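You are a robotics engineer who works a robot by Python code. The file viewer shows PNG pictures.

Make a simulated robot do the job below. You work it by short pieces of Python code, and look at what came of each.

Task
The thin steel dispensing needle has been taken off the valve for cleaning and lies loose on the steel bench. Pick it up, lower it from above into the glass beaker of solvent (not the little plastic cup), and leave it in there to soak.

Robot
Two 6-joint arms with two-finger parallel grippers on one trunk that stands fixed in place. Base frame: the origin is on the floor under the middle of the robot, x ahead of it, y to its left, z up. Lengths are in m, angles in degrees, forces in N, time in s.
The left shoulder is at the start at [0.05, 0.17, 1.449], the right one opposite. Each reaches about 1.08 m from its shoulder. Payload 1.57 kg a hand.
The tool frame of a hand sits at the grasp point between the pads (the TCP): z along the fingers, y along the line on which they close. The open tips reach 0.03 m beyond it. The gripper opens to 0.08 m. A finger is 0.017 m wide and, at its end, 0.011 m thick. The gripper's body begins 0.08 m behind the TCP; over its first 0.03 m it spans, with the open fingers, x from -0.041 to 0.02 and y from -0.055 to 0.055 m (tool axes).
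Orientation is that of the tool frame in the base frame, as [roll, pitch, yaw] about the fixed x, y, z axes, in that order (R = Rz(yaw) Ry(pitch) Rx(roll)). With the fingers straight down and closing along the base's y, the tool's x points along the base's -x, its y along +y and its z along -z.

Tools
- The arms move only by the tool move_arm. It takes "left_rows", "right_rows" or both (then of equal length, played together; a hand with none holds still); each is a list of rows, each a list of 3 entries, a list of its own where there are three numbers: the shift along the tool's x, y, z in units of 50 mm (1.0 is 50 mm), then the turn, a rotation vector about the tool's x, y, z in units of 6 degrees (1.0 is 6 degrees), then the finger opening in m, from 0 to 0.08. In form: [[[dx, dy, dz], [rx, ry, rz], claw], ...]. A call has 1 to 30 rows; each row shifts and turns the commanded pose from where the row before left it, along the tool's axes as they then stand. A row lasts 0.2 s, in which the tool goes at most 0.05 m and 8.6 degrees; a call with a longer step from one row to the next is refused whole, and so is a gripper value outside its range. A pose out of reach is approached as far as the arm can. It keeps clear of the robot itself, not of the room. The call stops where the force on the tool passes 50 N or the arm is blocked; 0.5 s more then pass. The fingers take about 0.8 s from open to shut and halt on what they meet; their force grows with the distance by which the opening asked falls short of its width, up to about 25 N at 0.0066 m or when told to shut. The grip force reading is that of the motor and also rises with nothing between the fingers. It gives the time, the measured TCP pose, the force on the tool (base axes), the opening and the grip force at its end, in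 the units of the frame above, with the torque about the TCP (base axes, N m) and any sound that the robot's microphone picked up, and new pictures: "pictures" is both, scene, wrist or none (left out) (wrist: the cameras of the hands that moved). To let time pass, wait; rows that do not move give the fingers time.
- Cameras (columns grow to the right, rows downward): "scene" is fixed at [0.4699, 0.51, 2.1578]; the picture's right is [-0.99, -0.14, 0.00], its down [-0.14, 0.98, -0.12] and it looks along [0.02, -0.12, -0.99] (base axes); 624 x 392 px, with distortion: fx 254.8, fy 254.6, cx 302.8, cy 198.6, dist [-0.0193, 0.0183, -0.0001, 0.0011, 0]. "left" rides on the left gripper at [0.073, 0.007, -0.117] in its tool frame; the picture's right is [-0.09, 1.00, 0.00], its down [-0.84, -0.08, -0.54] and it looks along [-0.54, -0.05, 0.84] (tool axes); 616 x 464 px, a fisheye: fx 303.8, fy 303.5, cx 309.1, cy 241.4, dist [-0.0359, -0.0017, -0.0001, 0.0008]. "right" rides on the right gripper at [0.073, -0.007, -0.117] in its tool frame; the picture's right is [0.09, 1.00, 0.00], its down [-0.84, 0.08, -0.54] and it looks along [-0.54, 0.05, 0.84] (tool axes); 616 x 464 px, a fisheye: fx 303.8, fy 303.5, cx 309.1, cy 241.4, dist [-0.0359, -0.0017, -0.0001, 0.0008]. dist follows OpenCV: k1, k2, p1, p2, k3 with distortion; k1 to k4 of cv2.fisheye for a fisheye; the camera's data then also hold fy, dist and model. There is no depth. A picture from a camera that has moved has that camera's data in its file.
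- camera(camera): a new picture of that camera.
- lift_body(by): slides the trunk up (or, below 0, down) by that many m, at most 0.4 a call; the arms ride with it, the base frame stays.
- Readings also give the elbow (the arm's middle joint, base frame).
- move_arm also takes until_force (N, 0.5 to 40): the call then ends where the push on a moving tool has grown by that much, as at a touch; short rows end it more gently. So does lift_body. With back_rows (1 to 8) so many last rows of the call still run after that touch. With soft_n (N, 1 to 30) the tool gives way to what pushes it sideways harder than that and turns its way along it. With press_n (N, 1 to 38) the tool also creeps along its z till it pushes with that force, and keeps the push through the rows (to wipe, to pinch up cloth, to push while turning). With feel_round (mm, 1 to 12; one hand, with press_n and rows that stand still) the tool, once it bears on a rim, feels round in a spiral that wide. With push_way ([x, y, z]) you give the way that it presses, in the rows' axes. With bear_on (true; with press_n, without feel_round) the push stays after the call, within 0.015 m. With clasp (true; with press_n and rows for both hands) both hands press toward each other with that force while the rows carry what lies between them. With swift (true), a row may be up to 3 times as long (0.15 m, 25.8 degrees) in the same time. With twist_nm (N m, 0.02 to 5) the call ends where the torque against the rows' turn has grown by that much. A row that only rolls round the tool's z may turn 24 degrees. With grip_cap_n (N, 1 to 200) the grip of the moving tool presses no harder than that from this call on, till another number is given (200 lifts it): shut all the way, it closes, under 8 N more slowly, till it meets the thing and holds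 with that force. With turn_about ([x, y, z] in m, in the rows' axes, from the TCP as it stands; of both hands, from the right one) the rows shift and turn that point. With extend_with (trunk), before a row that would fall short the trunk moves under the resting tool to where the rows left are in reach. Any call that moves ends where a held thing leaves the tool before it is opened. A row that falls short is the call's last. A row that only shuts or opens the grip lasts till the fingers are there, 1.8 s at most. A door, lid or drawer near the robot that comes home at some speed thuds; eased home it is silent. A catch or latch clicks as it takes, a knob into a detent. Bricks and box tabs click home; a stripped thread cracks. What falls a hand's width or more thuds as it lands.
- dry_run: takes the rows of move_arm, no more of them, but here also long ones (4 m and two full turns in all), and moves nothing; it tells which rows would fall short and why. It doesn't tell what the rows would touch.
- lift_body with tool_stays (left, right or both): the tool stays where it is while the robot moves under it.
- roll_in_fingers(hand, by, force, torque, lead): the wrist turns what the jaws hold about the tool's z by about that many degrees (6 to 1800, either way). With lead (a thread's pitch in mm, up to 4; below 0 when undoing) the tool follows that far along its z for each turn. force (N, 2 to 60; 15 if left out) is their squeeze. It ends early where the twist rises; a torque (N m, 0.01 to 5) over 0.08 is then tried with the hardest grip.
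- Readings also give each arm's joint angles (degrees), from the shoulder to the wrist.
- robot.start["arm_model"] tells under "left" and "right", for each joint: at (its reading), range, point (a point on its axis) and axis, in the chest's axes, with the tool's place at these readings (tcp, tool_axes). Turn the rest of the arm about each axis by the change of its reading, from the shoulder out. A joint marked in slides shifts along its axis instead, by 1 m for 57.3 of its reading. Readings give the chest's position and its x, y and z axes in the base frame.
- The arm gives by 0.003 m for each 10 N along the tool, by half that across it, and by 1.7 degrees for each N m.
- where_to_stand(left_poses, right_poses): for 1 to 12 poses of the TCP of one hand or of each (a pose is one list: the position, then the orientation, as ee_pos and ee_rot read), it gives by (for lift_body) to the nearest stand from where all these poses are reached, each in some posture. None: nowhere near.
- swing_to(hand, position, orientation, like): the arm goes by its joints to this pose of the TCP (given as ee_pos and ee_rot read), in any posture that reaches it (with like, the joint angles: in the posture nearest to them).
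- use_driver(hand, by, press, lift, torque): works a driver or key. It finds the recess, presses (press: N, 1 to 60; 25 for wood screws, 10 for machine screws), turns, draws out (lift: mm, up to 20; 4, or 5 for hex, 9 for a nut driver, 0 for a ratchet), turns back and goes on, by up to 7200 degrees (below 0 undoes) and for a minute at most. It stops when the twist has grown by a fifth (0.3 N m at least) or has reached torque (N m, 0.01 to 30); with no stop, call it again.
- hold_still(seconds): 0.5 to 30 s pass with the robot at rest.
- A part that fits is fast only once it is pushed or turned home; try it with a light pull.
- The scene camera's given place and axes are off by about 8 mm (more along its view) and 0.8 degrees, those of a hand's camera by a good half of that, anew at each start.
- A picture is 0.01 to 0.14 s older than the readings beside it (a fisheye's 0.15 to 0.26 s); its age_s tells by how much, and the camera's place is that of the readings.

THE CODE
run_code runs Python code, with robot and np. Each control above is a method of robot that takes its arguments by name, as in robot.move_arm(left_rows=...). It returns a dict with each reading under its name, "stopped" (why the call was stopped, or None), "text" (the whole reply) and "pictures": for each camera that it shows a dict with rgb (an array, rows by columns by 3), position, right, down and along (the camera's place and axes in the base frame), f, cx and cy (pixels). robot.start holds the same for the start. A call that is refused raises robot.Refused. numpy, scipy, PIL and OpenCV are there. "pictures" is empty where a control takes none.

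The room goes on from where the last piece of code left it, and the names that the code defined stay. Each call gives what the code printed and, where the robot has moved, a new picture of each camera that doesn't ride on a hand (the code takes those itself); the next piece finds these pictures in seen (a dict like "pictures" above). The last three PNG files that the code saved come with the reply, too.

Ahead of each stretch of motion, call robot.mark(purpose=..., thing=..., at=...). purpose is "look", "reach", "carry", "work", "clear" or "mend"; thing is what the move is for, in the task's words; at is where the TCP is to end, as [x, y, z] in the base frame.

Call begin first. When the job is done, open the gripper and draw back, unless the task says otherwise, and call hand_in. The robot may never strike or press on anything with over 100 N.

Request:
begin()

```text
The code runs in /workdir/runs/start0.
t: 0.0
left_ee_pos: [0.7949, 0.1696, 1.2268]
left_ee_rot: [179.9, -0.1, 179.9]
left_wrist_force: [-1.0, 0.2, -0.8]
left_wrist_torque: [0.0, 0.05, 0.0]
left_grip_width: 0.08
left_gripper_force: 0.1
left_joint angles: [0.0, 0.0, 8.5, 11.0, 0.0, -90.0, 0.0]
left_elbow: [0.6911, 0.1707, 1.4495]
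right_ee_pos: [0.7943, -0.1706, 1.2269]
right_ee_rot: [-180.0, -0.1, 180.0]
right_wrist_force: [1.1, -1.0, -0.8]
right_wrist_torque: [0.01, -0.02, -0.02]
right_grip_width: 0.08
right_gripper_force: 0.0
right_joint angles: [0.0, 0.0, 8.8, 10.8, 0.0, -90.0, 0.0]
right_elbow: [0.6894, -0.1702, 1.4464]
trunk travel left (down, up): [-0.954, 0.016]
chest position: [0.0015, -0.0008, 1.4476]
chest axes: [[1.0, 0.0, -0.0018], [0.0, 1.0, 0.0], [0.0018, 0.0, 1.0]]
at 0 s; pictures: scene
```

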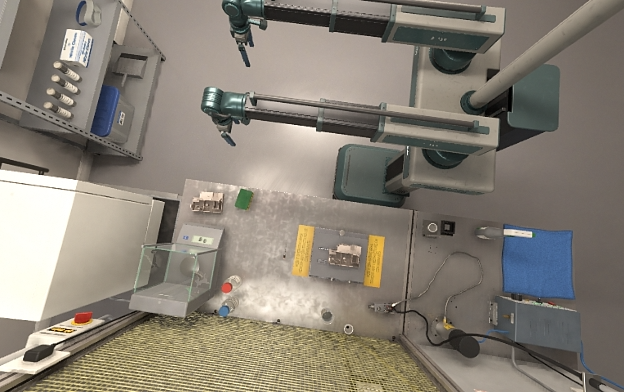

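```python
from PIL import Image
import cv2, json
s=robot.start
print(s.keys())
for k,v in s.items():
    if k not in('pictures','text'): print(k,v)
p=s['pictures']['scene']
print({k:v for k,v in p.items() if k!='rgb'})
im=Image.fromarray(p['rgb'])
im.crop((120,170,420,370)).resize((1500,1000),Image.BICUBIC).save('a.png')
im.crop((340,170,624,392)).resize((1420,1110),Image.BICUBIC).save('b.png')
```

```text
dict_keys(['stopped', 'text', 't', 'left_ee_pos', 'left_ee_rot', 'left_wrist_force', 'left_wrist_torque', 'left_grip_width', 'left_gripper_force', 'left_joint angles', 'left_elbow', 'right_ee_pos', 'right_ee_rot', 'right_wrist_force', 'right_wrist_torque', 'right_grip_width', 'right_gripper_force', 'right_joint angles', 'right_elbow', 'trunk travel left (down, up)', 'chest position', 'chest axes', 'pictures', 'arm_model'])
stopped None
t 0.0
left_ee_pos [0.7949, 0.1696, 1.2268]
left_ee_rot [179.9, -0.1, 179.9]
left_wrist_force [-1.0, 0.2, -0.8]
left_wrist_torque [0.0, 0.05, 0.0]
left_grip_width 0.08
left_gripper_force 0.1
left_joint angles [0.0, 0.0, 8.5, 11.0, 0.0, -90.0, 0.0]
left_elbow [0.6911, 0.1707, 1.4495]
right_ee_pos [0.7943, -0.1706, 1.2269]
right_ee_rot [-180.0, -0.1, 180.0]
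right_wrist_force [1.1, -1.0, -0.8]
right_wrist_torque [0.01, -0.02, -0.02]
right_grip_width 0.08
right_gripper_force 0.0
right_joint angles [0.0, 0.0, 8.8, 10.8, 0.0, -90.0, 0.0]
right_elbow [0.6894, -0.1702, 1.4464]
trunk travel left (down, up) [-0.954, 0.016]
chest position [0.0015, -0.0008, 1.4476]
chest axes [[1.0, 0.0, -0.0018], [0.0, 1.0, 0.0], [0.0018, 0.0, 1.0]]
arm_model {'left': {'at': [0.0, 0.0, 8.54, 11.03, 0.0, -89.96, 0.0], 'range': [[-107.0, 107.0], [0.0, 0.0], [0.0, 14.0], [0.0, 14.0], [-164.0, 164.0], [-115.0, 115.0], [-172.0, 172.0]], 'point': [[0.0476, 0.17, -0.1092], [0.0474, 0.17, 0.0008], [0.4765, 0.17, 0.0016], [0.6889, 0.17, 0.0019], [0.6889, 0.17, 0.0019], [0.7889, 0.17, 0.0021], [0.7891, 0.17, -0.0629]], 'axis': [[-0.0018, 0.0, 1.0], [0.0, 0.0, 0.0], [1.0, 0.0, 0.0018], [1.0, 0.0, 0.0018], [-1.0, 0.0, -0.0018], [0.0, -1.0, -0.0001], [-0.0025, -0.0001, 1.0]], 'slides': [False, False, True, True, False, False, False], 'tcp': [0.7895, 0.17, -0.2179], 'tool_axes': [[-1.0, 0.0, -0.0025], [0.0, 1.0, 0.0001], [0.0025, 0.0001, -1.0]]}, 'right': {'at': [0.0, 0.01, 8.75, 10.81, 0.0, -89.96, 0.0], 'range': [[-107.0, 107.0], [0.0, 0.0], [0.0, 14.0], [0.0, 14.0], [-164.0, 164.0], [-115.0, 115.0], [-172.0, 172.0]], 'point': [[0.0476, -0.17, -0.1092], [0.0474, -0.17, 0.0008], [0.4802, -0.17, 0.0016], [0.6889, -0.17, 0.0019], [0.6889, -0.17, 0.0019], [0.7889, -0.17, 0.0021], [0.7891, -0.17, -0.0629]], 'axis': [[0.0018, 0.0, -1.0], [0.0, 0.0, 0.0], [1.0, 0.0, 0.0018], [1.0, 0.0, 0.0018], [1.0, 0.0, 0.0018], [0.0, -1.0, 0.0], [0.0025, 0.0, -1.0]], 'slides': [False, False, True, True, False, False, False], 'tcp': [0.7894, -0.17, -0.2179], 'tool_axes': [[-1.0, 0.0, -0.0025], [0.0, 1.0, 0.0], [0.0025, 0.0, -1.0]]}}
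{'position': array([0.4699, 0.51  , 2.1578]), 'right': array([-0.9902, -0.1394,  0.    ]), 'down': array([-0.1384,  0.983 , -0.1209]), 'along': array([ 0.0169, -0.1198, -0.9927]), 'f': 254.8, 'cx': 302.8, 'cy': 198.6, 'fy': 254.6, 'dist': array([-0.0193,  0.0183, -0.0001,  0.0011,  0.    ]), 'model': 'radial', 'age_s': 0.054}
at 0 s; pictures: a.png, b.png
```

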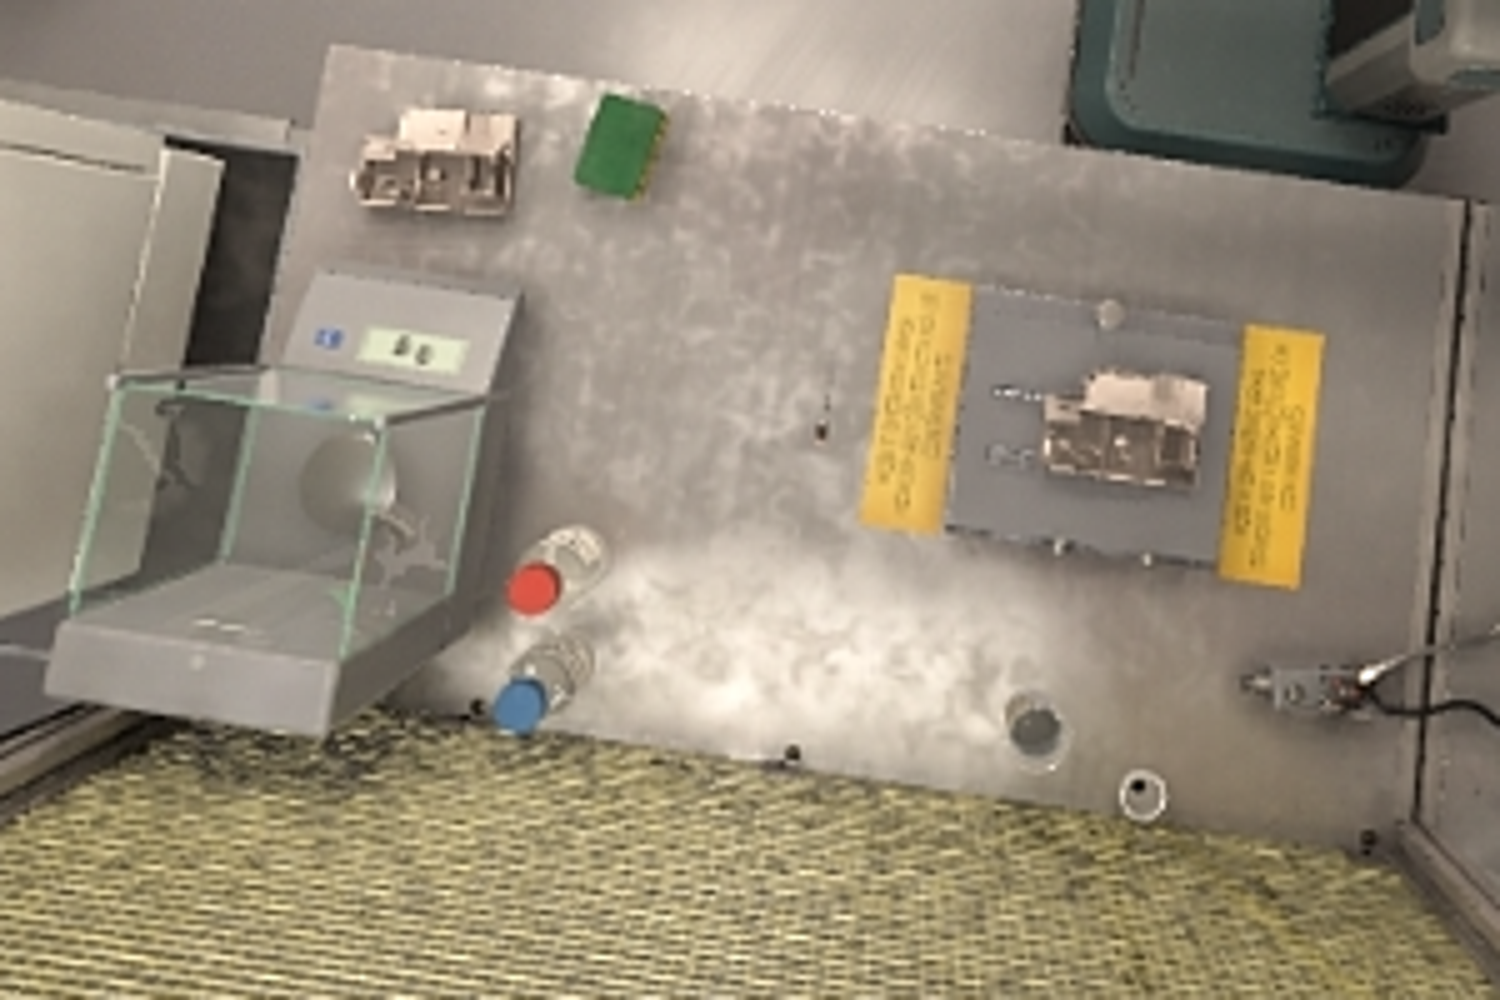

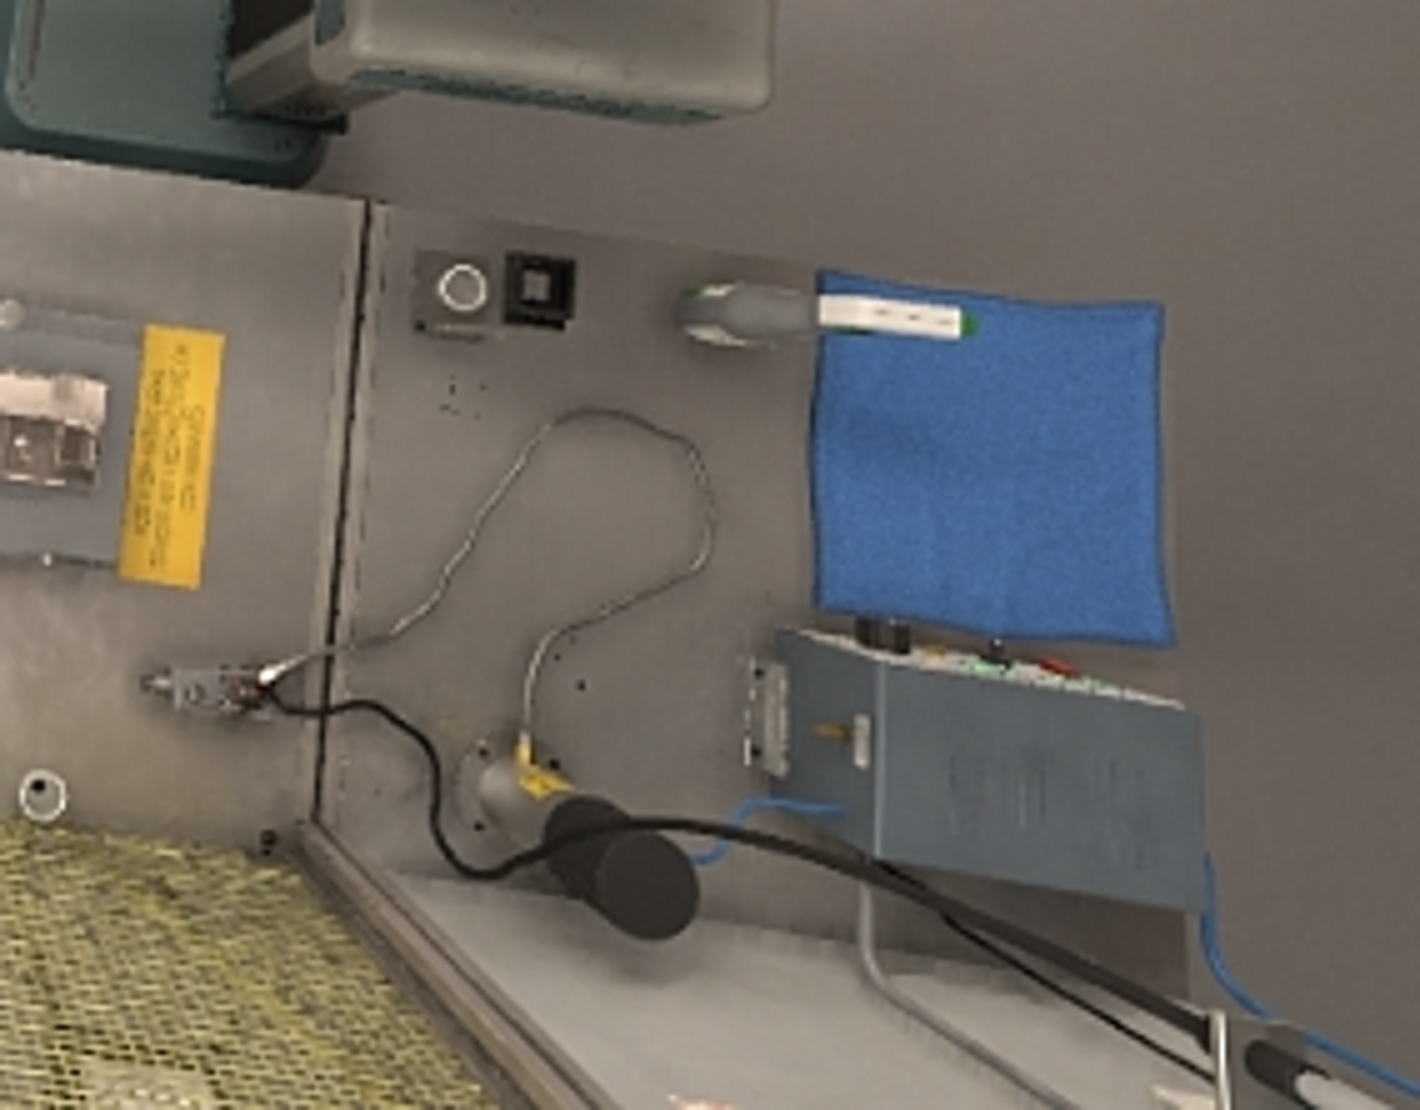

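```python
L=robot.camera(camera='left'); print(L['text'])
pl0=L['pictures']['left']; print({k:v for k,v in pl0.items() if k!='rgb'})
Image.fromarray(pl0['rgb']).resize((1232,928),Image.BICUBIC).save('a.png')
acc=[]
for i in range(8):
    acc.append(robot.camera(camera='scene')['pictures']['scene']['rgb'].astype(float))
sc0=np.mean(acc,0)
im=Image.fromarray(sc0.astype(np.uint8))
im.crop((265,230,305,270)).resize((1000,1000),Image.BICUBIC).save('b.png')
im.crop((305,295,365,345)).resize((1200,1000),Image.BICUBIC).save('c.png')
```

```text
taken
{'position': array([0.7215, 0.1772, 1.3449]), 'right': array([ 0.0926,  0.9957, -0.0011]), 'down': array([ 0.837 , -0.0773,  0.5417]), 'along': array([ 0.5392, -0.0511, -0.8406]), 'f': 303.8, 'cx': 309.1, 'cy': 241.4, 'fy': 303.5, 'dist': array([-0.0359, -0.0017, -0.0001,  0.0008]), 'model': 'fisheye', 'age_s': 0.225}
at 0 s; pictures: a.png, b.png, c.png
```

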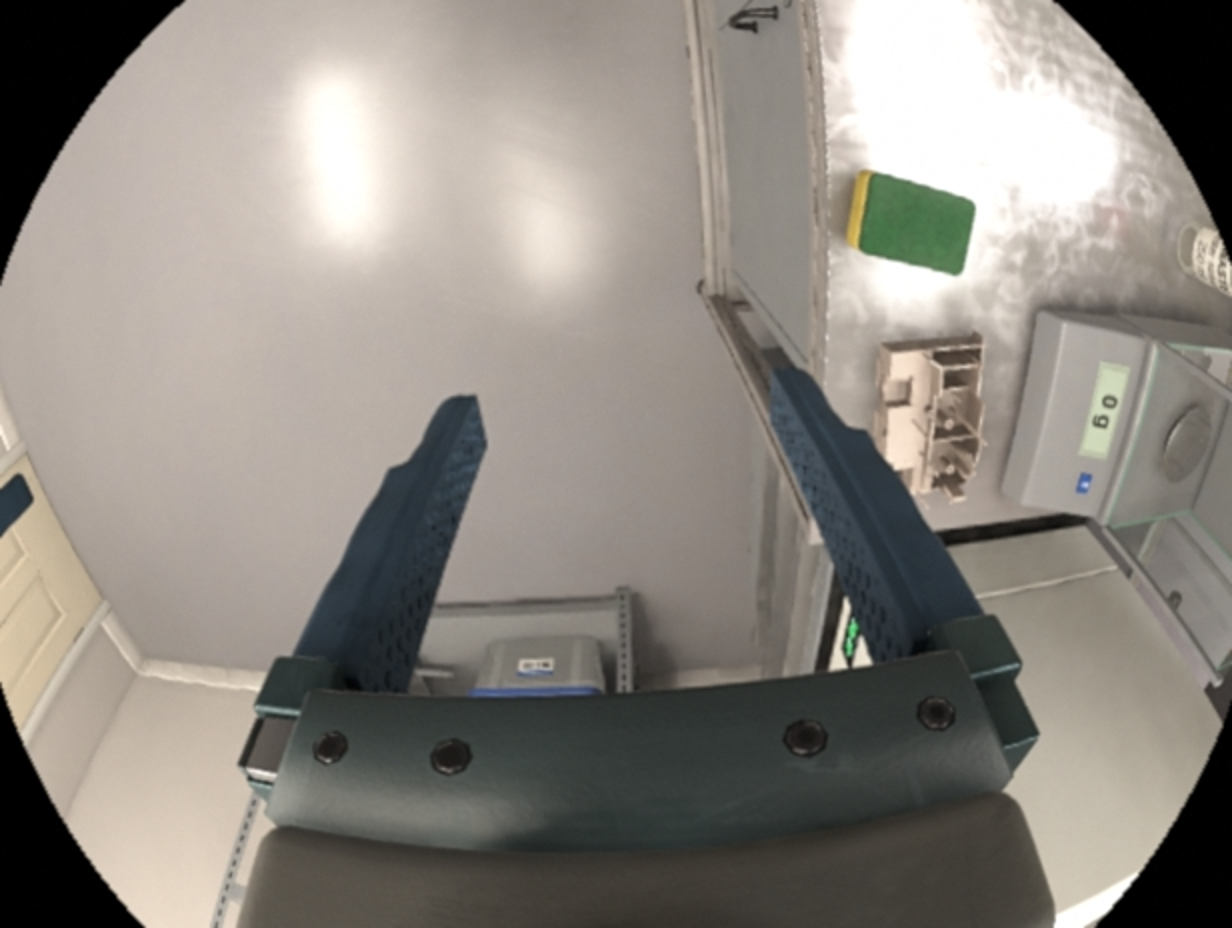

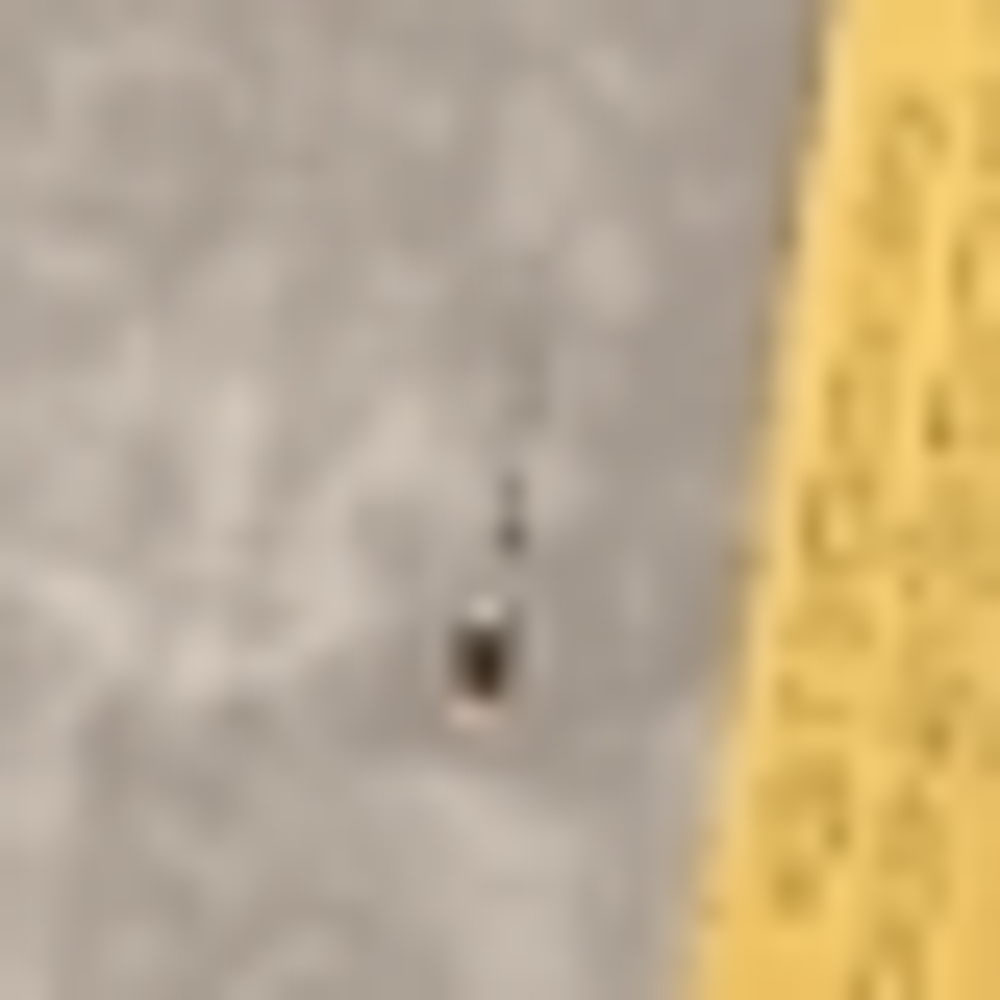

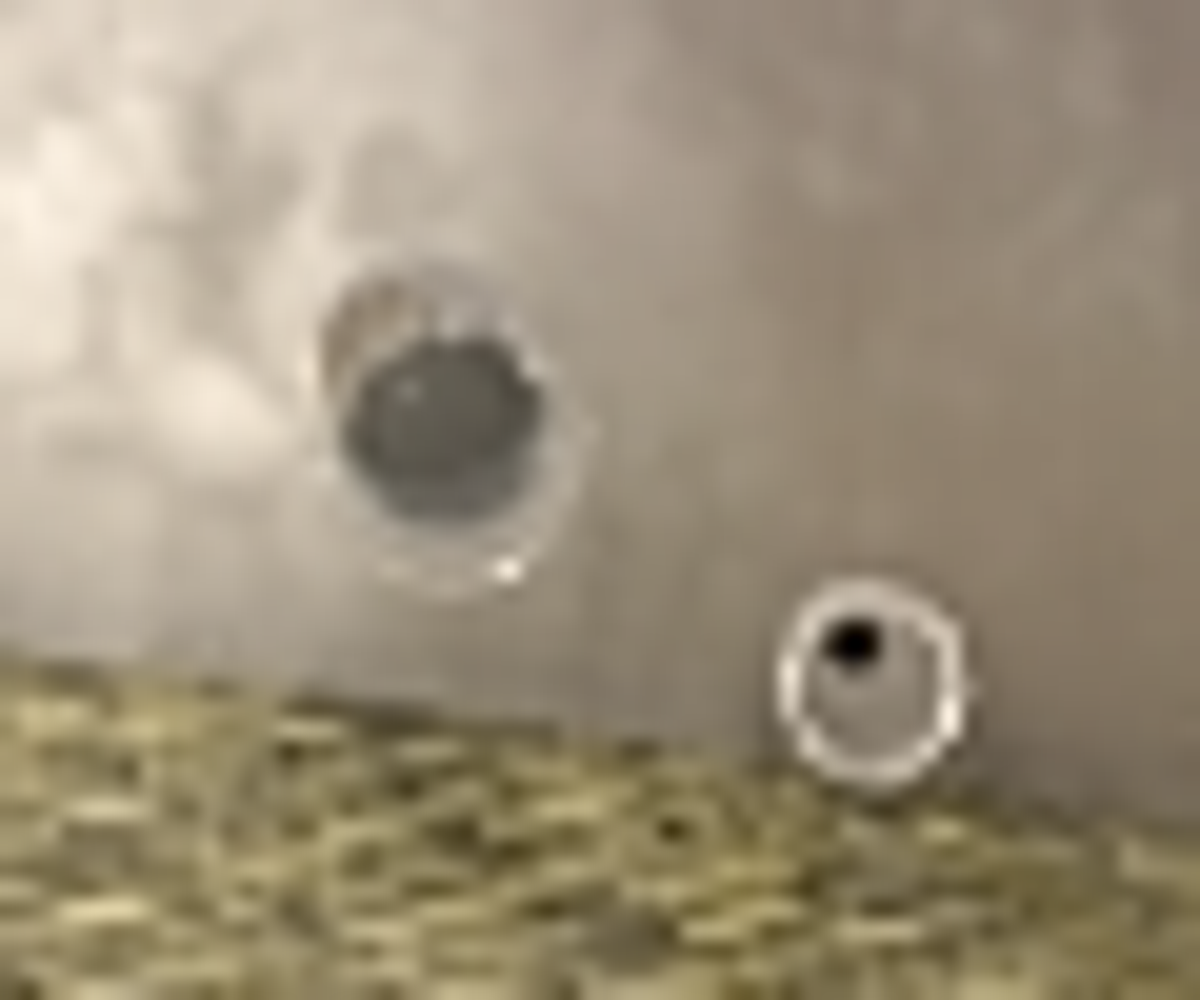

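```python
from scipy.spatial.transform import Rotation as Rot
np.set_printoptions(precision=4,suppress=True)
def KD(p):
    return np.array([[p['f'],0,p['cx']],[0,p['fy'],p['cy']],[0,0,1.]]),np.array(p['dist'],float)
def ray(p,u,v):
    K,D=KD(p); pt=np.array([[[u,v]]],float)
    n=(cv2.fisheye.undistortPoints(pt,K,D) if p['model']=='fisheye' else cv2.undistortPoints(pt,K,D))[0,0]
    d=n[0]*np.array(p['right'])+n[1]*np.array(p['down'])+np.array(p['along'])
    return np.array(p['position']),d/np.linalg.norm(d)
def proj(p,X):
    X=np.atleast_2d(X).astype(float)-p['position']; C=np.stack([X@p['right'],X@p['down'],X@p['along']],1)
    K,D=KD(p)
    if p['model']=='fisheye': return cv2.fisheye.projectPoints(C[None],np.zeros(3),np.zeros(3),K,D)[0][0]
    return cv2.projectPoints(C,np.zeros(3),np.zeros(3),K,D)[0][:,0]
def onz(p,u,v,z):
    o,d=ray(p,u,v); return o+d*(z-o[2])/d[2]
def tri(rs):
    A=np.zeros((3,3));b=np.zeros(3)
    for o,d in rs:
        M=np.eye(3)-np.outer(d,d);A+=M;b+=M@o
    X=np.linalg.solve(A,b)
    return X,[np.linalg.norm(np.cross(X-o,d)) for o,d in rs]
ps=robot.start['pictures']['scene']
S=lambda x,y:(120+x/5-.5,170+y/5-.5)
H=lambda x,y:(x/2-.5,y/2-.5)
for n,a,b in [('btn',(329,338),(1084,483)),('s1',(666,107),(872,171)),('s2',(634,200),(975,200)),('s3',(574,181),(962,275)),('s4',(608,95),(858,250)),('corner',(332,45),(815,545)),('bal',(520,290),(1042,311))]:
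    print(n,tri([ray(ps,*S(*a)),ray(pl0,*H(*b))]))
for z in (.85,.9,.95):
    print(z,'hub',onz(ps,283.8,256,z),'tip',onz(ps,285.6,242,z),'beaker',onz(ps,326,313,z),'cup',onz(ps,347.5,328,z), 'edge',onz(ps,*S(800,765),z),onz(ps,*S(900,118),z))
```

```text
btn (array([1.0178, 0.6225, 0.9451]), [np.float64(0.002180185415598609), np.float64(0.0021801854155987063)])
s1 (array([0.7434, 0.3572, 0.9157]), [np.float64(0.002221194690694207), np.float64(0.002221194690694117)])
s2 (array([0.7595, 0.452 , 0.913 ]), [np.float64(0.001518094073724332), np.float64(0.0015180940737240345)])
s3 (array([0.8219, 0.4418, 0.9148]), [np.float64(0.0026883951544683653), np.float64(0.0026883951544682777)])
s4 (array([0.8071, 0.3513, 0.9019]), [np.float64(0.0031893429209016977), np.float64(0.003189342920901786)])
corner (array([1.0951, 0.3366, 0.8956]), [np.float64(0.0034872622466154664), np.float64(0.0034872622466151785)])
bal (array([0.8593, 0.5547, 0.8929]), [np.float64(0.0005334207417868266), np.float64(0.0005334207417868875)])
0.85 hub [0.5464 0.6543 0.85  ] tip [0.5476 0.584  0.85  ] beaker [0.3004 0.8979 0.85  ] cup [0.1874 0.9531 0.85  ] edge [0.5202 0.9742 0.85  ] [0.5131 0.3261 0.85  ]
0.9 hub [0.5435 0.6487 0.9   ] tip [0.5447 0.5812 0.9   ] beaker [0.3069 0.8831 0.9   ] cup [0.1982 0.9361 0.9   ] edge [0.5183 0.9565 0.9   ] [0.5115 0.3331 0.9   ]
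0.95 hub [0.5405 0.6432 0.95  ] tip [0.5417 0.5783 0.95  ] beaker [0.3134 0.8682 0.95  ] cup [0.209  0.9192 0.95  ] edge [0.5164 0.9387 0.95  ] [0.5098 0.3402 0.95  ]
at 0 s; pictures: none, as the robot has not moved
```

```python
def pose(r): return np.array(r['left_ee_pos']),Rot.from_euler('xyz',r['left_ee_rot'],degrees=True)
def ori(head,lean):
    # head: heading of -tool x (deg); lean>0: fingers point toward heading
    h=np.radians(head);f=np.array([np.cos(h),np.sin(h),0]);a=np.radians(lean)
    z=f*np.sin(a)+np.array([0,0,-1.])*np.cos(a); y=np.array([-np.sin(h),np.cos(h),0]); x=np.cross(y,z)
    return Rot.from_matrix(np.stack([x,y,z],1))
def rows_from(poses,claws):
    rows=[]
    for (p0,R0),(p1,R1),c in zip(poses[:-1],poses[1:],claws):
        rows.append([list(map(float,R0.inv().apply(p1-p0)/0.05)),list(map(float,(R0.inv()*R1).as_rotvec(degrees=True)/6)),float(c)])
    return rows
def line(p0,R0,p1,R1,n,c0,c1,ease=True):
    t=np.linspace(0,1,n+1)
    s=0.5*t+0.5*(3*t**2-2*t**3) if ease else t
    rv=(R0.inv()*R1).as_rotvec()
    P=[(p0+(p1-p0)*k,R0*Rot.from_rotvec(rv*k)) for k in s]
    return rows_from(P,c0+(c1-c0)*t[1:])
def pl(p,R): return list(map(float,p))+list(map(float,R.as_euler('xyz',degrees=True)))
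p0,R0=pose(robot.start)
Rg=ori(91,-27)
hub=np.array([0.544,0.650,0.889])
zg=Rg.as_matrix()[:,2]
pg=hub-zg*0.027
pre=pg+np.array([0,0.02,0.09])
print(pg,pre)
print(robot.where_to_stand(left_poses=[pl(pre,Rg)])['text'])
print(robot.where_to_stand(left_poses=[pl(pg,Rg)])['text'])
print(robot.where_to_stand(left_poses=[pl(pre,Rg),pl(pg,Rg)])['text'])
print(robot.dry_run(left_rows=line(p0,R0,pre,Rg,20,.08,.03))['text'])
print(robot.dry_run(left_rows=line(p0,R0,np.r_[pre[:2],1.24],Rg,20,.08,.03))['text'])
```

```text
[0.5438 0.6623 0.9131] [0.5438 0.6823 1.0031]
by: None
by: None
by: None
left hand would fall short: row 1, 2, 3, 4, 5, 6, 7, 8, 9, 10, 11, 12, 13, 14, 15, 16, 17, 18, 19 (row 1: the arm can't take that pose from this posture; short by 0.015 m and 2.0 degrees; the last pose is in reach with the trunk moved by -0.25 m; with extend_with the robot looks for a place from which the rows are in reach)
left hand would fall short: row 13, 16, 20 (row 13: the arm can't take that pose from this posture; short by 0.023 m and 4.0 degrees; no clear posture reaches the last pose from here; it does with the tool turned by [10.0, 10.0, -5.0] degrees about the base axes; with extend_with the robot looks for a place from which the rows are in reach)
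at 0 s; pictures: scene
```

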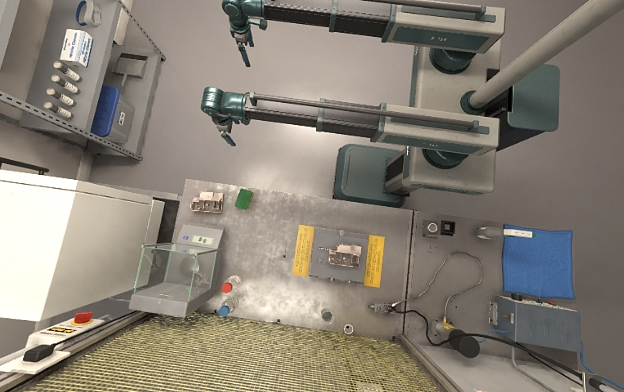

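```python
def dr(rows):
    return robot.dry_run(left_rows=rows)['text']
for dz in (-0.002,-0.005,-0.01,-0.02,-0.04,-0.08,0.01):
    print(dz,dr(line(p0,R0,p0+[0,0,dz],R0,4,.08,.08,False)))
def ik(p,R):
    M=R.as_matrix(); W=p-0.22*M[:,2]; d=W[:2]-np.array([0.049,0.169]); q1=np.arctan2(d[1],d[0])
    A=Rot.from_euler('z',-q1).as_matrix()@M@np.diag([-1,1,-1.])
    e=Rot.from_matrix(A).as_euler('XYZ',degrees=True)
    return np.array([np.degrees(q1),np.linalg.norm(d),W[2],-e[0],-90-e[1],e[2]])
print(ik(p0,R0),ik(pre,Rg),ik(pg,Rg))
def wline(p0,R0,p1,R1,n,c0,c1,ease=True):
    t=np.linspace(0,1,n+1)
    s=0.5*t+0.5*(3*t**2-2*t**3) if ease else t
    rv=(R0.inv()*R1).as_rotvec()
    W0=p0-R0.apply([0,0,.22]);W1=p1-R1.apply([0,0,.22])
    P=[]
    for k in s:
        R=R0*Rot.from_rotvec(rv*k);P.append((W0+(W1-W0)*k+R.apply([0,0,.22]),R))
    return rows_from(P,c0+(c1-c0)*t[1:])
for lean in (0,-15,-20,-27):
    R=ori(91,lean)
    z=p0[2]+.22-.22*np.cos(np.radians(lean))
    print(lean,dr(wline(p0,R0,np.r_[pre[:2],z],R,20,.08,.03)), robot.where_to_stand(left_poses=[pl(pre,R)])['text'])
```

```text
-0.002 every row is in reach
-0.005 left hand would fall short: row 3 (row 3: the arm can't take that pose from this posture; short by 0.004 m and 0.0 degrees; no clear posture reaches the last pose from here; with extend_with the robot looks for a place from which the rows are in reach)
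-0.01 left hand would fall short: row 2 (row 2: the arm can't take that pose from this posture; short by 0.005 m and 0.0 degrees; no clear posture reaches the last pose from here; with extend_with the robot looks for a place from which the rows are in reach)
-0.02 left hand would fall short: row 1, 2, 3, 4 (row 1: the arm can't take that pose from this posture; short by 0.005 m and 0.0 degrees; no clear posture reaches the last pose from here; with extend_with the robot looks for a place from which the rows are in reach)
-0.04 left hand would fall short: row 1, 2, 3, 4 (row 1: the arm can't take that pose from this posture; short by 0.01 m and 0.0 degrees; no clear posture reaches the last pose from here; with extend_with the robot looks for a place from which the rows are in reach)
-0.08 left hand would fall short: row 1, 2, 3, 4 (row 1: the arm can't take that pose from this posture; short by 0.02 m and 0.0 degrees; no clear posture reaches the last pose from here; with extend_with the robot looks for a place from which the rows are in reach)
0.01 left hand would fall short: row 4 (row 4: the arm can't take that pose from this posture; short by 0.005 m and 0.0 degrees; no clear posture reaches the last pose from here; with extend_with the robot looks for a place from which the rows are in reach)
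[  0.0165   0.7463   1.4468  -0.1002 -90.0998  -0.1167] [  51.1953    0.7868    1.1991   18.0655 -110.4121   43.0835] [  50.2642    0.7713    1.1091   18.3921 -110.1208   44.0262]
0 every row is in reach by: None
-15 every row is in reach by: None
-20 every row is in reach by: None
-27 every row is in reach by: None
at 0 s; pictures: scene
```

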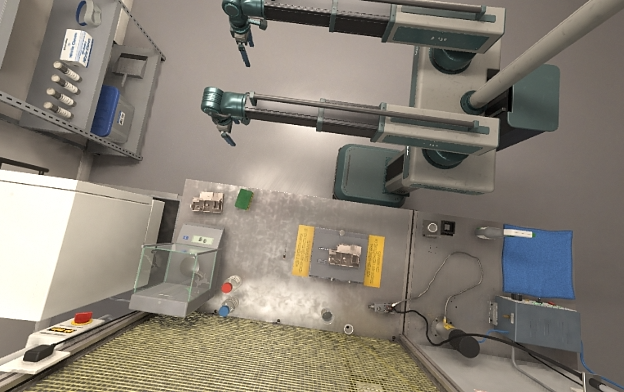

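```python
Rg=ori(91,-25); zg=Rg.as_matrix()[:,2]
pg=hub-zg*0.027
z=p0[2]+.22-.22*np.cos(np.radians(25))
tgt=np.r_[pg[:2],z]
rows=wline(p0,R0,tgt,Rg,18,.08,.03)
print(dr(rows), max(np.linalg.norm(r[0]) for r in rows), max(np.linalg.norm(r[1]) for r in rows)*6)
robot.mark(purpose='reach',thing='dispensing needle',at=list(map(float,pg)))
r=robot.move_arm(left_rows=rows); print(r['text'])
pA=robot.camera(camera='left')['pictures']['left']
Image.fromarray(pA['rgb']).resize((1232,928),Image.BICUBIC).save('a.png')
```

```text
every row is in reach 0.7552395433455984 6.493351085098059
t: 3.5
left_ee_pos: [0.5673, 0.592, 1.2437]
left_ee_rot: [-177.3, -22.0, -102.1]
left_wrist_force: [0.1, 0.1, -0.4]
left_wrist_torque: [0.02, -0.01, -0.03]
left_grip_width: 0.038
left_gripper_force: 0.0
left_joint angles: [44.0, 0.0, 8.3, 10.5, 15.1, -106.5, 36.6]
left_elbow: [0.5014, 0.6022, 1.4485]
left hand out of reach, approached as far as the arm can: row 15 (row 15: the arm can't take that pose from this posture; short by 0.01 m and 2.0 degrees)
right_ee_pos: [0.794, -0.1683, 1.2267]
right_ee_rot: [-180.0, -0.1, 180.0]
right_wrist_force: [0.3, -0.2, 0.5]
right_wrist_torque: [-0.04, -0.03, 0.0]
right_grip_width: 0.08
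right_gripper_force: 0.0
right_joint angles: [0.0, 0.0, 8.8, 10.8, 0.0, -90.0, 0.0]
right_elbow: [0.692, -0.1721, 1.4502]
left joints allow a turn about the tool's z of: [200.0, -130.0]
trunk travel left (down, up): [-0.954, 0.016]
chest position: [0.0017, 0.0009, 1.4479]
chest axes: [[1.0, -0.0001, -0.0015], [0.0001, 1.0, -0.0006], [0.0015, 0.0006, 1.0]]
at 4 s; pictures: scene, a.png
```

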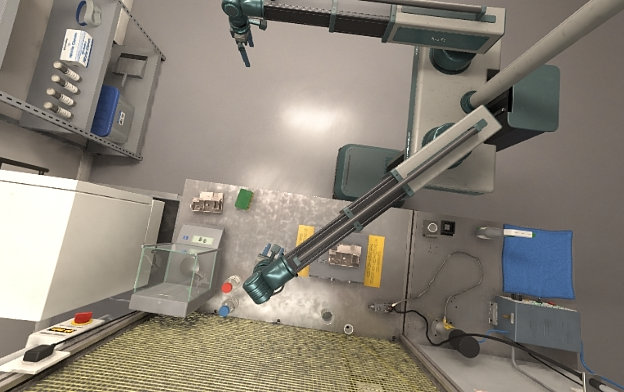

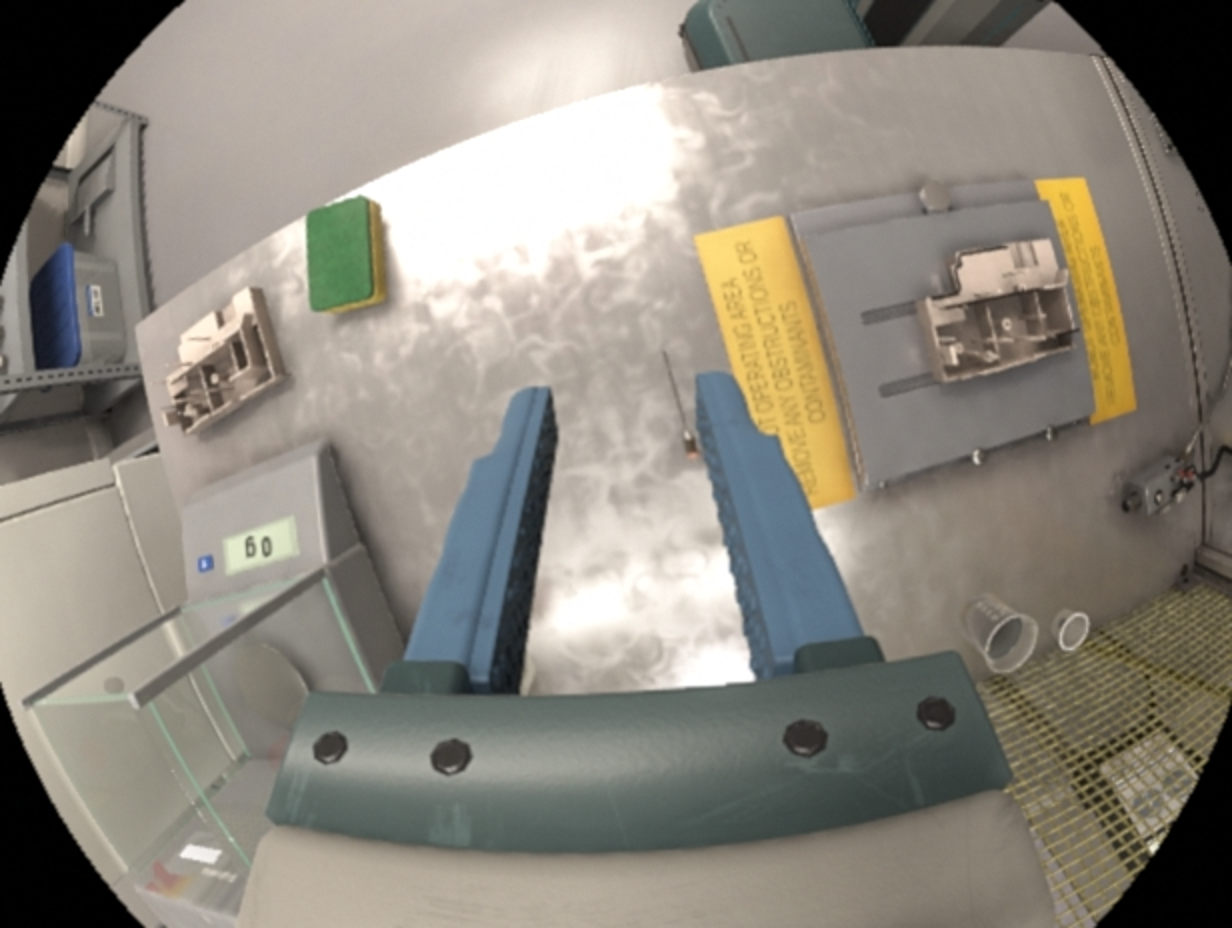

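```python
def snap(cam='left',n=6):
    P=[robot.camera(camera=cam)['pictures'][cam] for i in range(n)]
    p=dict(P[-1]); p['rgb']=np.mean([q['rgb'].astype(float) for q in P[1:]],0).round().astype(np.uint8); return p
def crop(p,box,k,name):
    Image.fromarray(p['rgb']).crop(box).resize(((box[2]-box[0])*k,(box[3]-box[1])*k),Image.BICUBIC).save(name)
    return lambda x,y:(box[0]+x/k-.5,box[1]+y/k-.5)
pA=snap(); rA=r
cA1=crop(pA,(305,165,375,240),14,'a.png')
cA2=crop(pA,(470,285,560,350),14,'b.png')
for n,a,b in [('y1',(897,274),(695,236)),('y2',(971,282),(783,215)),('y3',(942,536),(854,499)),('y4',(1325,334),(1085,178)),('y5',(1299,590),(1136,411)),('btn',(329,338),(206,563)),('corner',(332,45),(136,326))]:
    print(n,tri([ray(ps,*S(*a)),ray(pA,*H(*b))]))
for n,a,b in [('btn',(1084,483),(206,563)),('s2',(975,200),(375,298)),('s3',(962,275),(311,311))]:
    print(n,tri([ray(pl0,*H(*a)),ray(pA,*H(*b))]))
```

```text
y1 (array([0.4979, 0.4835, 0.9222]), [np.float64(0.006963232741865533), np.float64(0.006963232741865549)])
y2 (array([0.4236, 0.4798, 0.9036]), [np.float64(0.006224507184091212), np.float64(0.006224507184091231)])
y3 (array([0.4097, 0.7405, 0.8214]), [np.float64(0.002723044826390401), np.float64(0.0027230448263904014)])
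y4 (array([0.0669, 0.4792, 0.8839]), [np.float64(0.007444747671150792), np.float64(0.007444747671150778)])
y5 (array([0.0598, 0.7302, 0.8723]), [np.float64(0.006420827645076493), np.float64(0.006420827645076526)])
btn (array([1.0053, 0.6163, 0.9674]), [np.float64(0.004534271538204795), np.float64(0.0045342715382047346)])
corner (array([1.0812, 0.3401, 0.9155]), [np.float64(0.0015006918092007088), np.float64(0.0015006918092006444)])
btn (array([1.0142, 0.6123, 0.9564]), [np.float64(0.0019453448006495995), np.float64(0.001945344800649868)])
s2 (array([0.7609, 0.4451, 0.9257]), [np.float64(0.0012037515163738908), np.float64(0.0012037515163737474)])
s3 (array([0.8219, 0.4331, 0.931 ]), [np.float64(0.0012273162544150585), np.float64(0.0012273162544150099)])
at 4 s; pictures: a.png, b.png
```

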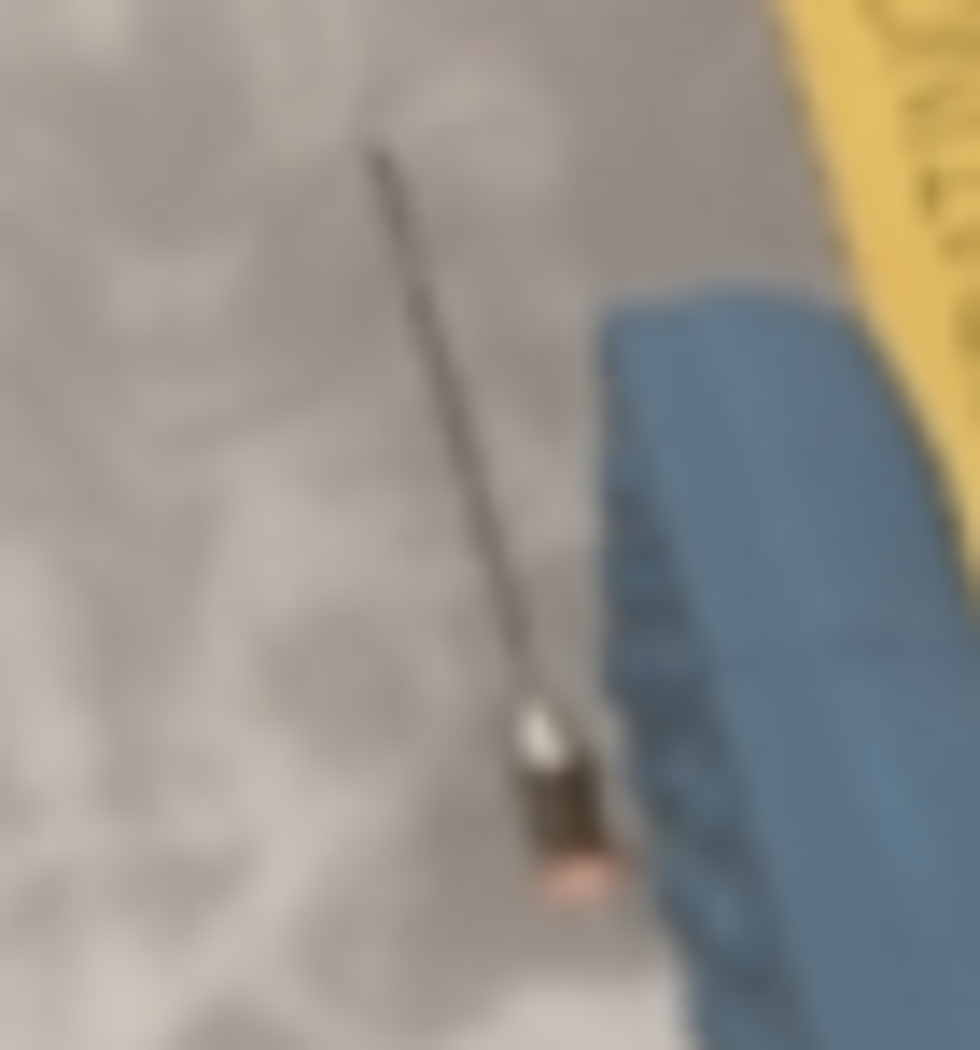

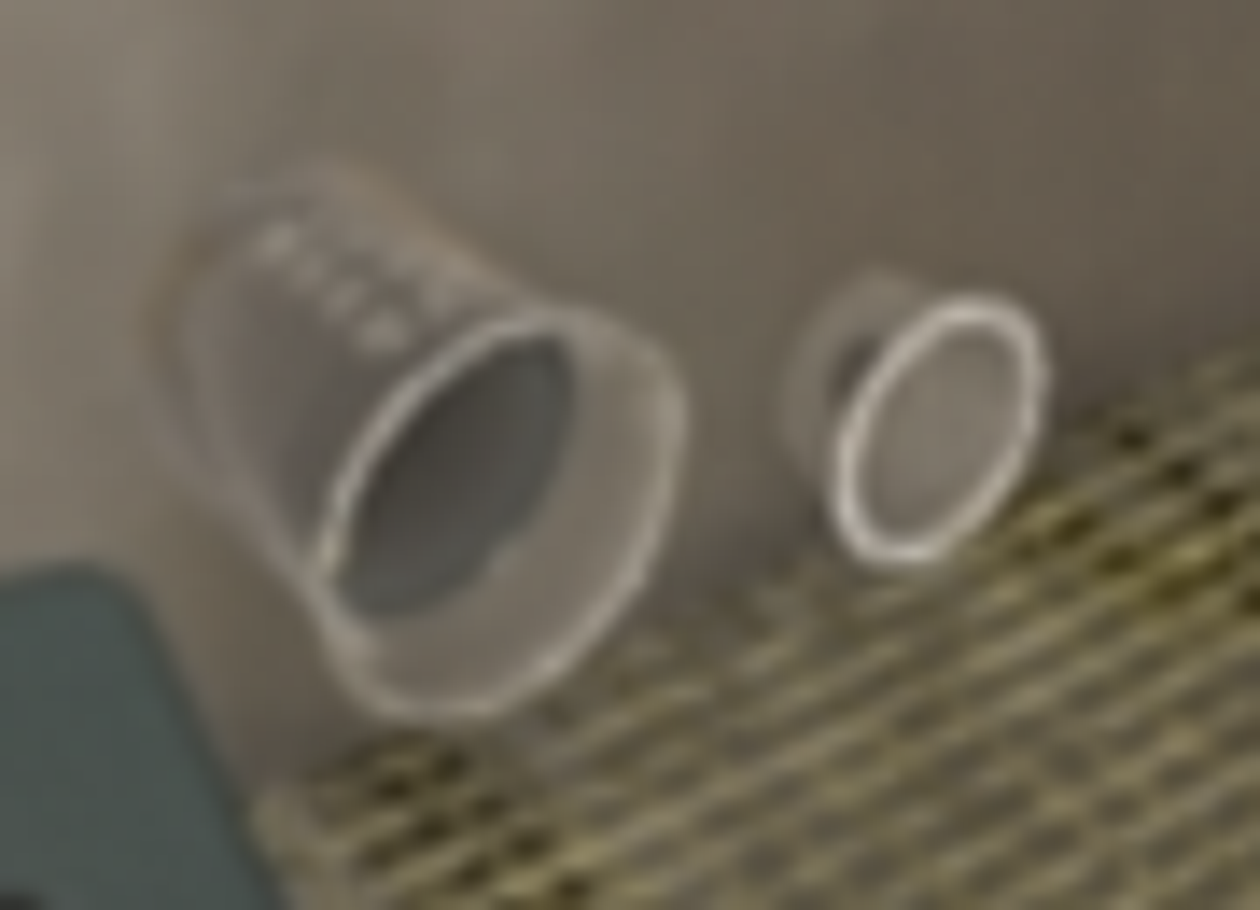

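```python
def circ(P):
    A=np.c_[2*P[:,:2],np.ones(len(P))];s=np.linalg.lstsq(A,(P[:,:2]**2).sum(1),rcond=None)[0]
    rr=np.sqrt(s[2]+s[0]**2+s[1]**2);return s[:2],rr,np.std(np.linalg.norm(P[:,:2]-s[:2],axis=1))
for z in (.89,.90,.91):
    t=onz(pA,*cA1(372,145),z);e=onz(pA,*cA1(582,900),z+.004);h0=onz(pA,*cA1(550,770),z+.004);h1=onz(pA,*cA1(573,855),z+.004)
    print(z,t,e,h0,h1,np.linalg.norm(t-e),np.degrees(np.arctan2(*(e-t)[1::-1])),'w',np.linalg.norm(onz(pA,*cA1(522,820),z)-onz(pA,*cA1(603,800),z)))
rimA=[cA2(*q) for q in [(540,320),(450,358),(380,430),(335,520),(328,600),(365,690),(440,712),(540,675),(630,590),(675,480),(675,390),(620,330)]]
botA=[cA2(*q) for q in [(330,165),(240,195),(175,260),(150,340),(175,450)]]
for z in (.96,.97,.98): print(z,circ(np.array([onz(pA,*q,z) for q in rimA])))
for z in (.89,.9,.91): print(z,circ(np.array([onz(pA,*q,z) for q in botA])))
print(pA['position'])
```

```text
0.89 [0.5515 0.5578 0.89  ] [0.5514 0.6479 0.894 ] [0.5511 0.6324 0.894 ] [0.5511 0.6426 0.894 ] 0.09025676912715404 90.09138041879683 w 0.009703003019230527
0.9 [0.5515 0.558  0.9   ] [0.5514 0.6464 0.904 ] [0.5511 0.6311 0.904 ] [0.5511 0.6411 0.904 ] 0.08840292400649893 90.09136056798916 w 0.009504699258363308
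0.91 [0.5515 0.5583 0.91  ] [0.5514 0.6448 0.914 ] [0.5511 0.6299 0.914 ] [0.5511 0.6397 0.914 ] 0.0865491586724006 90.09133986502583 w 0.00930639549749609
0.96 (array([0.3138, 0.8671]), np.float64(0.027781795985383148), np.float64(0.00042610677360437884))
0.97 (array([0.3195, 0.8601]), np.float64(0.02711922035967871), np.float64(0.00041594443700518525))
0.98 (array([0.3251, 0.853 ]), np.float64(0.026456644733985457), np.float64(0.000405782100405973))
0.89 (array([0.3121, 0.8699]), np.float64(0.023573358383043242), np.float64(0.0002921560663671023))
0.9 (array([0.317 , 0.8638]), np.float64(0.023091581183303147), np.float64(0.00028618516781067036))
0.91 (array([0.3219, 0.8577]), np.float64(0.02260980398356075), np.float64(0.00028021426925443015))
[0.5517 0.5713 1.3793]
at 4 s; pictures: none, as the robot has not moved
```

```python
c0=crop(pl0,(170,170,460,360),5,'a.png')
def overlay(p,rd,w,box,k,name,extra=None):
    P,R=pose(rd)
    im=np.array(Image.fromarray(p['rgb']).crop(box).resize(((box[2]-box[0])*k,(box[3]-box[1])*k),Image.BICUBIC))
    im=(255*(im/255.)**0.7).astype(np.uint8)
    f=lambda X:((proj(p,X)+.5-np.array(box[:2]))*k).round().astype(np.int32)
    for s in (-1,1):
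        Q=np.array([[.0085,s*w/2,-.03],[.0085,s*w/2,0],[.0085,s*w/2,.03],[-.0085,s*w/2,.03],[-.0085,s*w/2,0],[-.0085,s*w/2,-.03]])
        cv2.polylines(im,[f(P+R.apply(Q))],False,(255,0,0),1)
    if extra is not None:
        for q in f(extra): cv2.circle(im,tuple(map(int,q)),3,(0,255,0),1)
    Image.fromarray(im).save(name)
overlay(pl0,robot.start,.08,(170,170,460,360),5,'a.png')
overlay(pA,rA,.038,(220,160,420,300),7,'b.png')
```

```text
at 4 s; pictures: a.png, b.png
```

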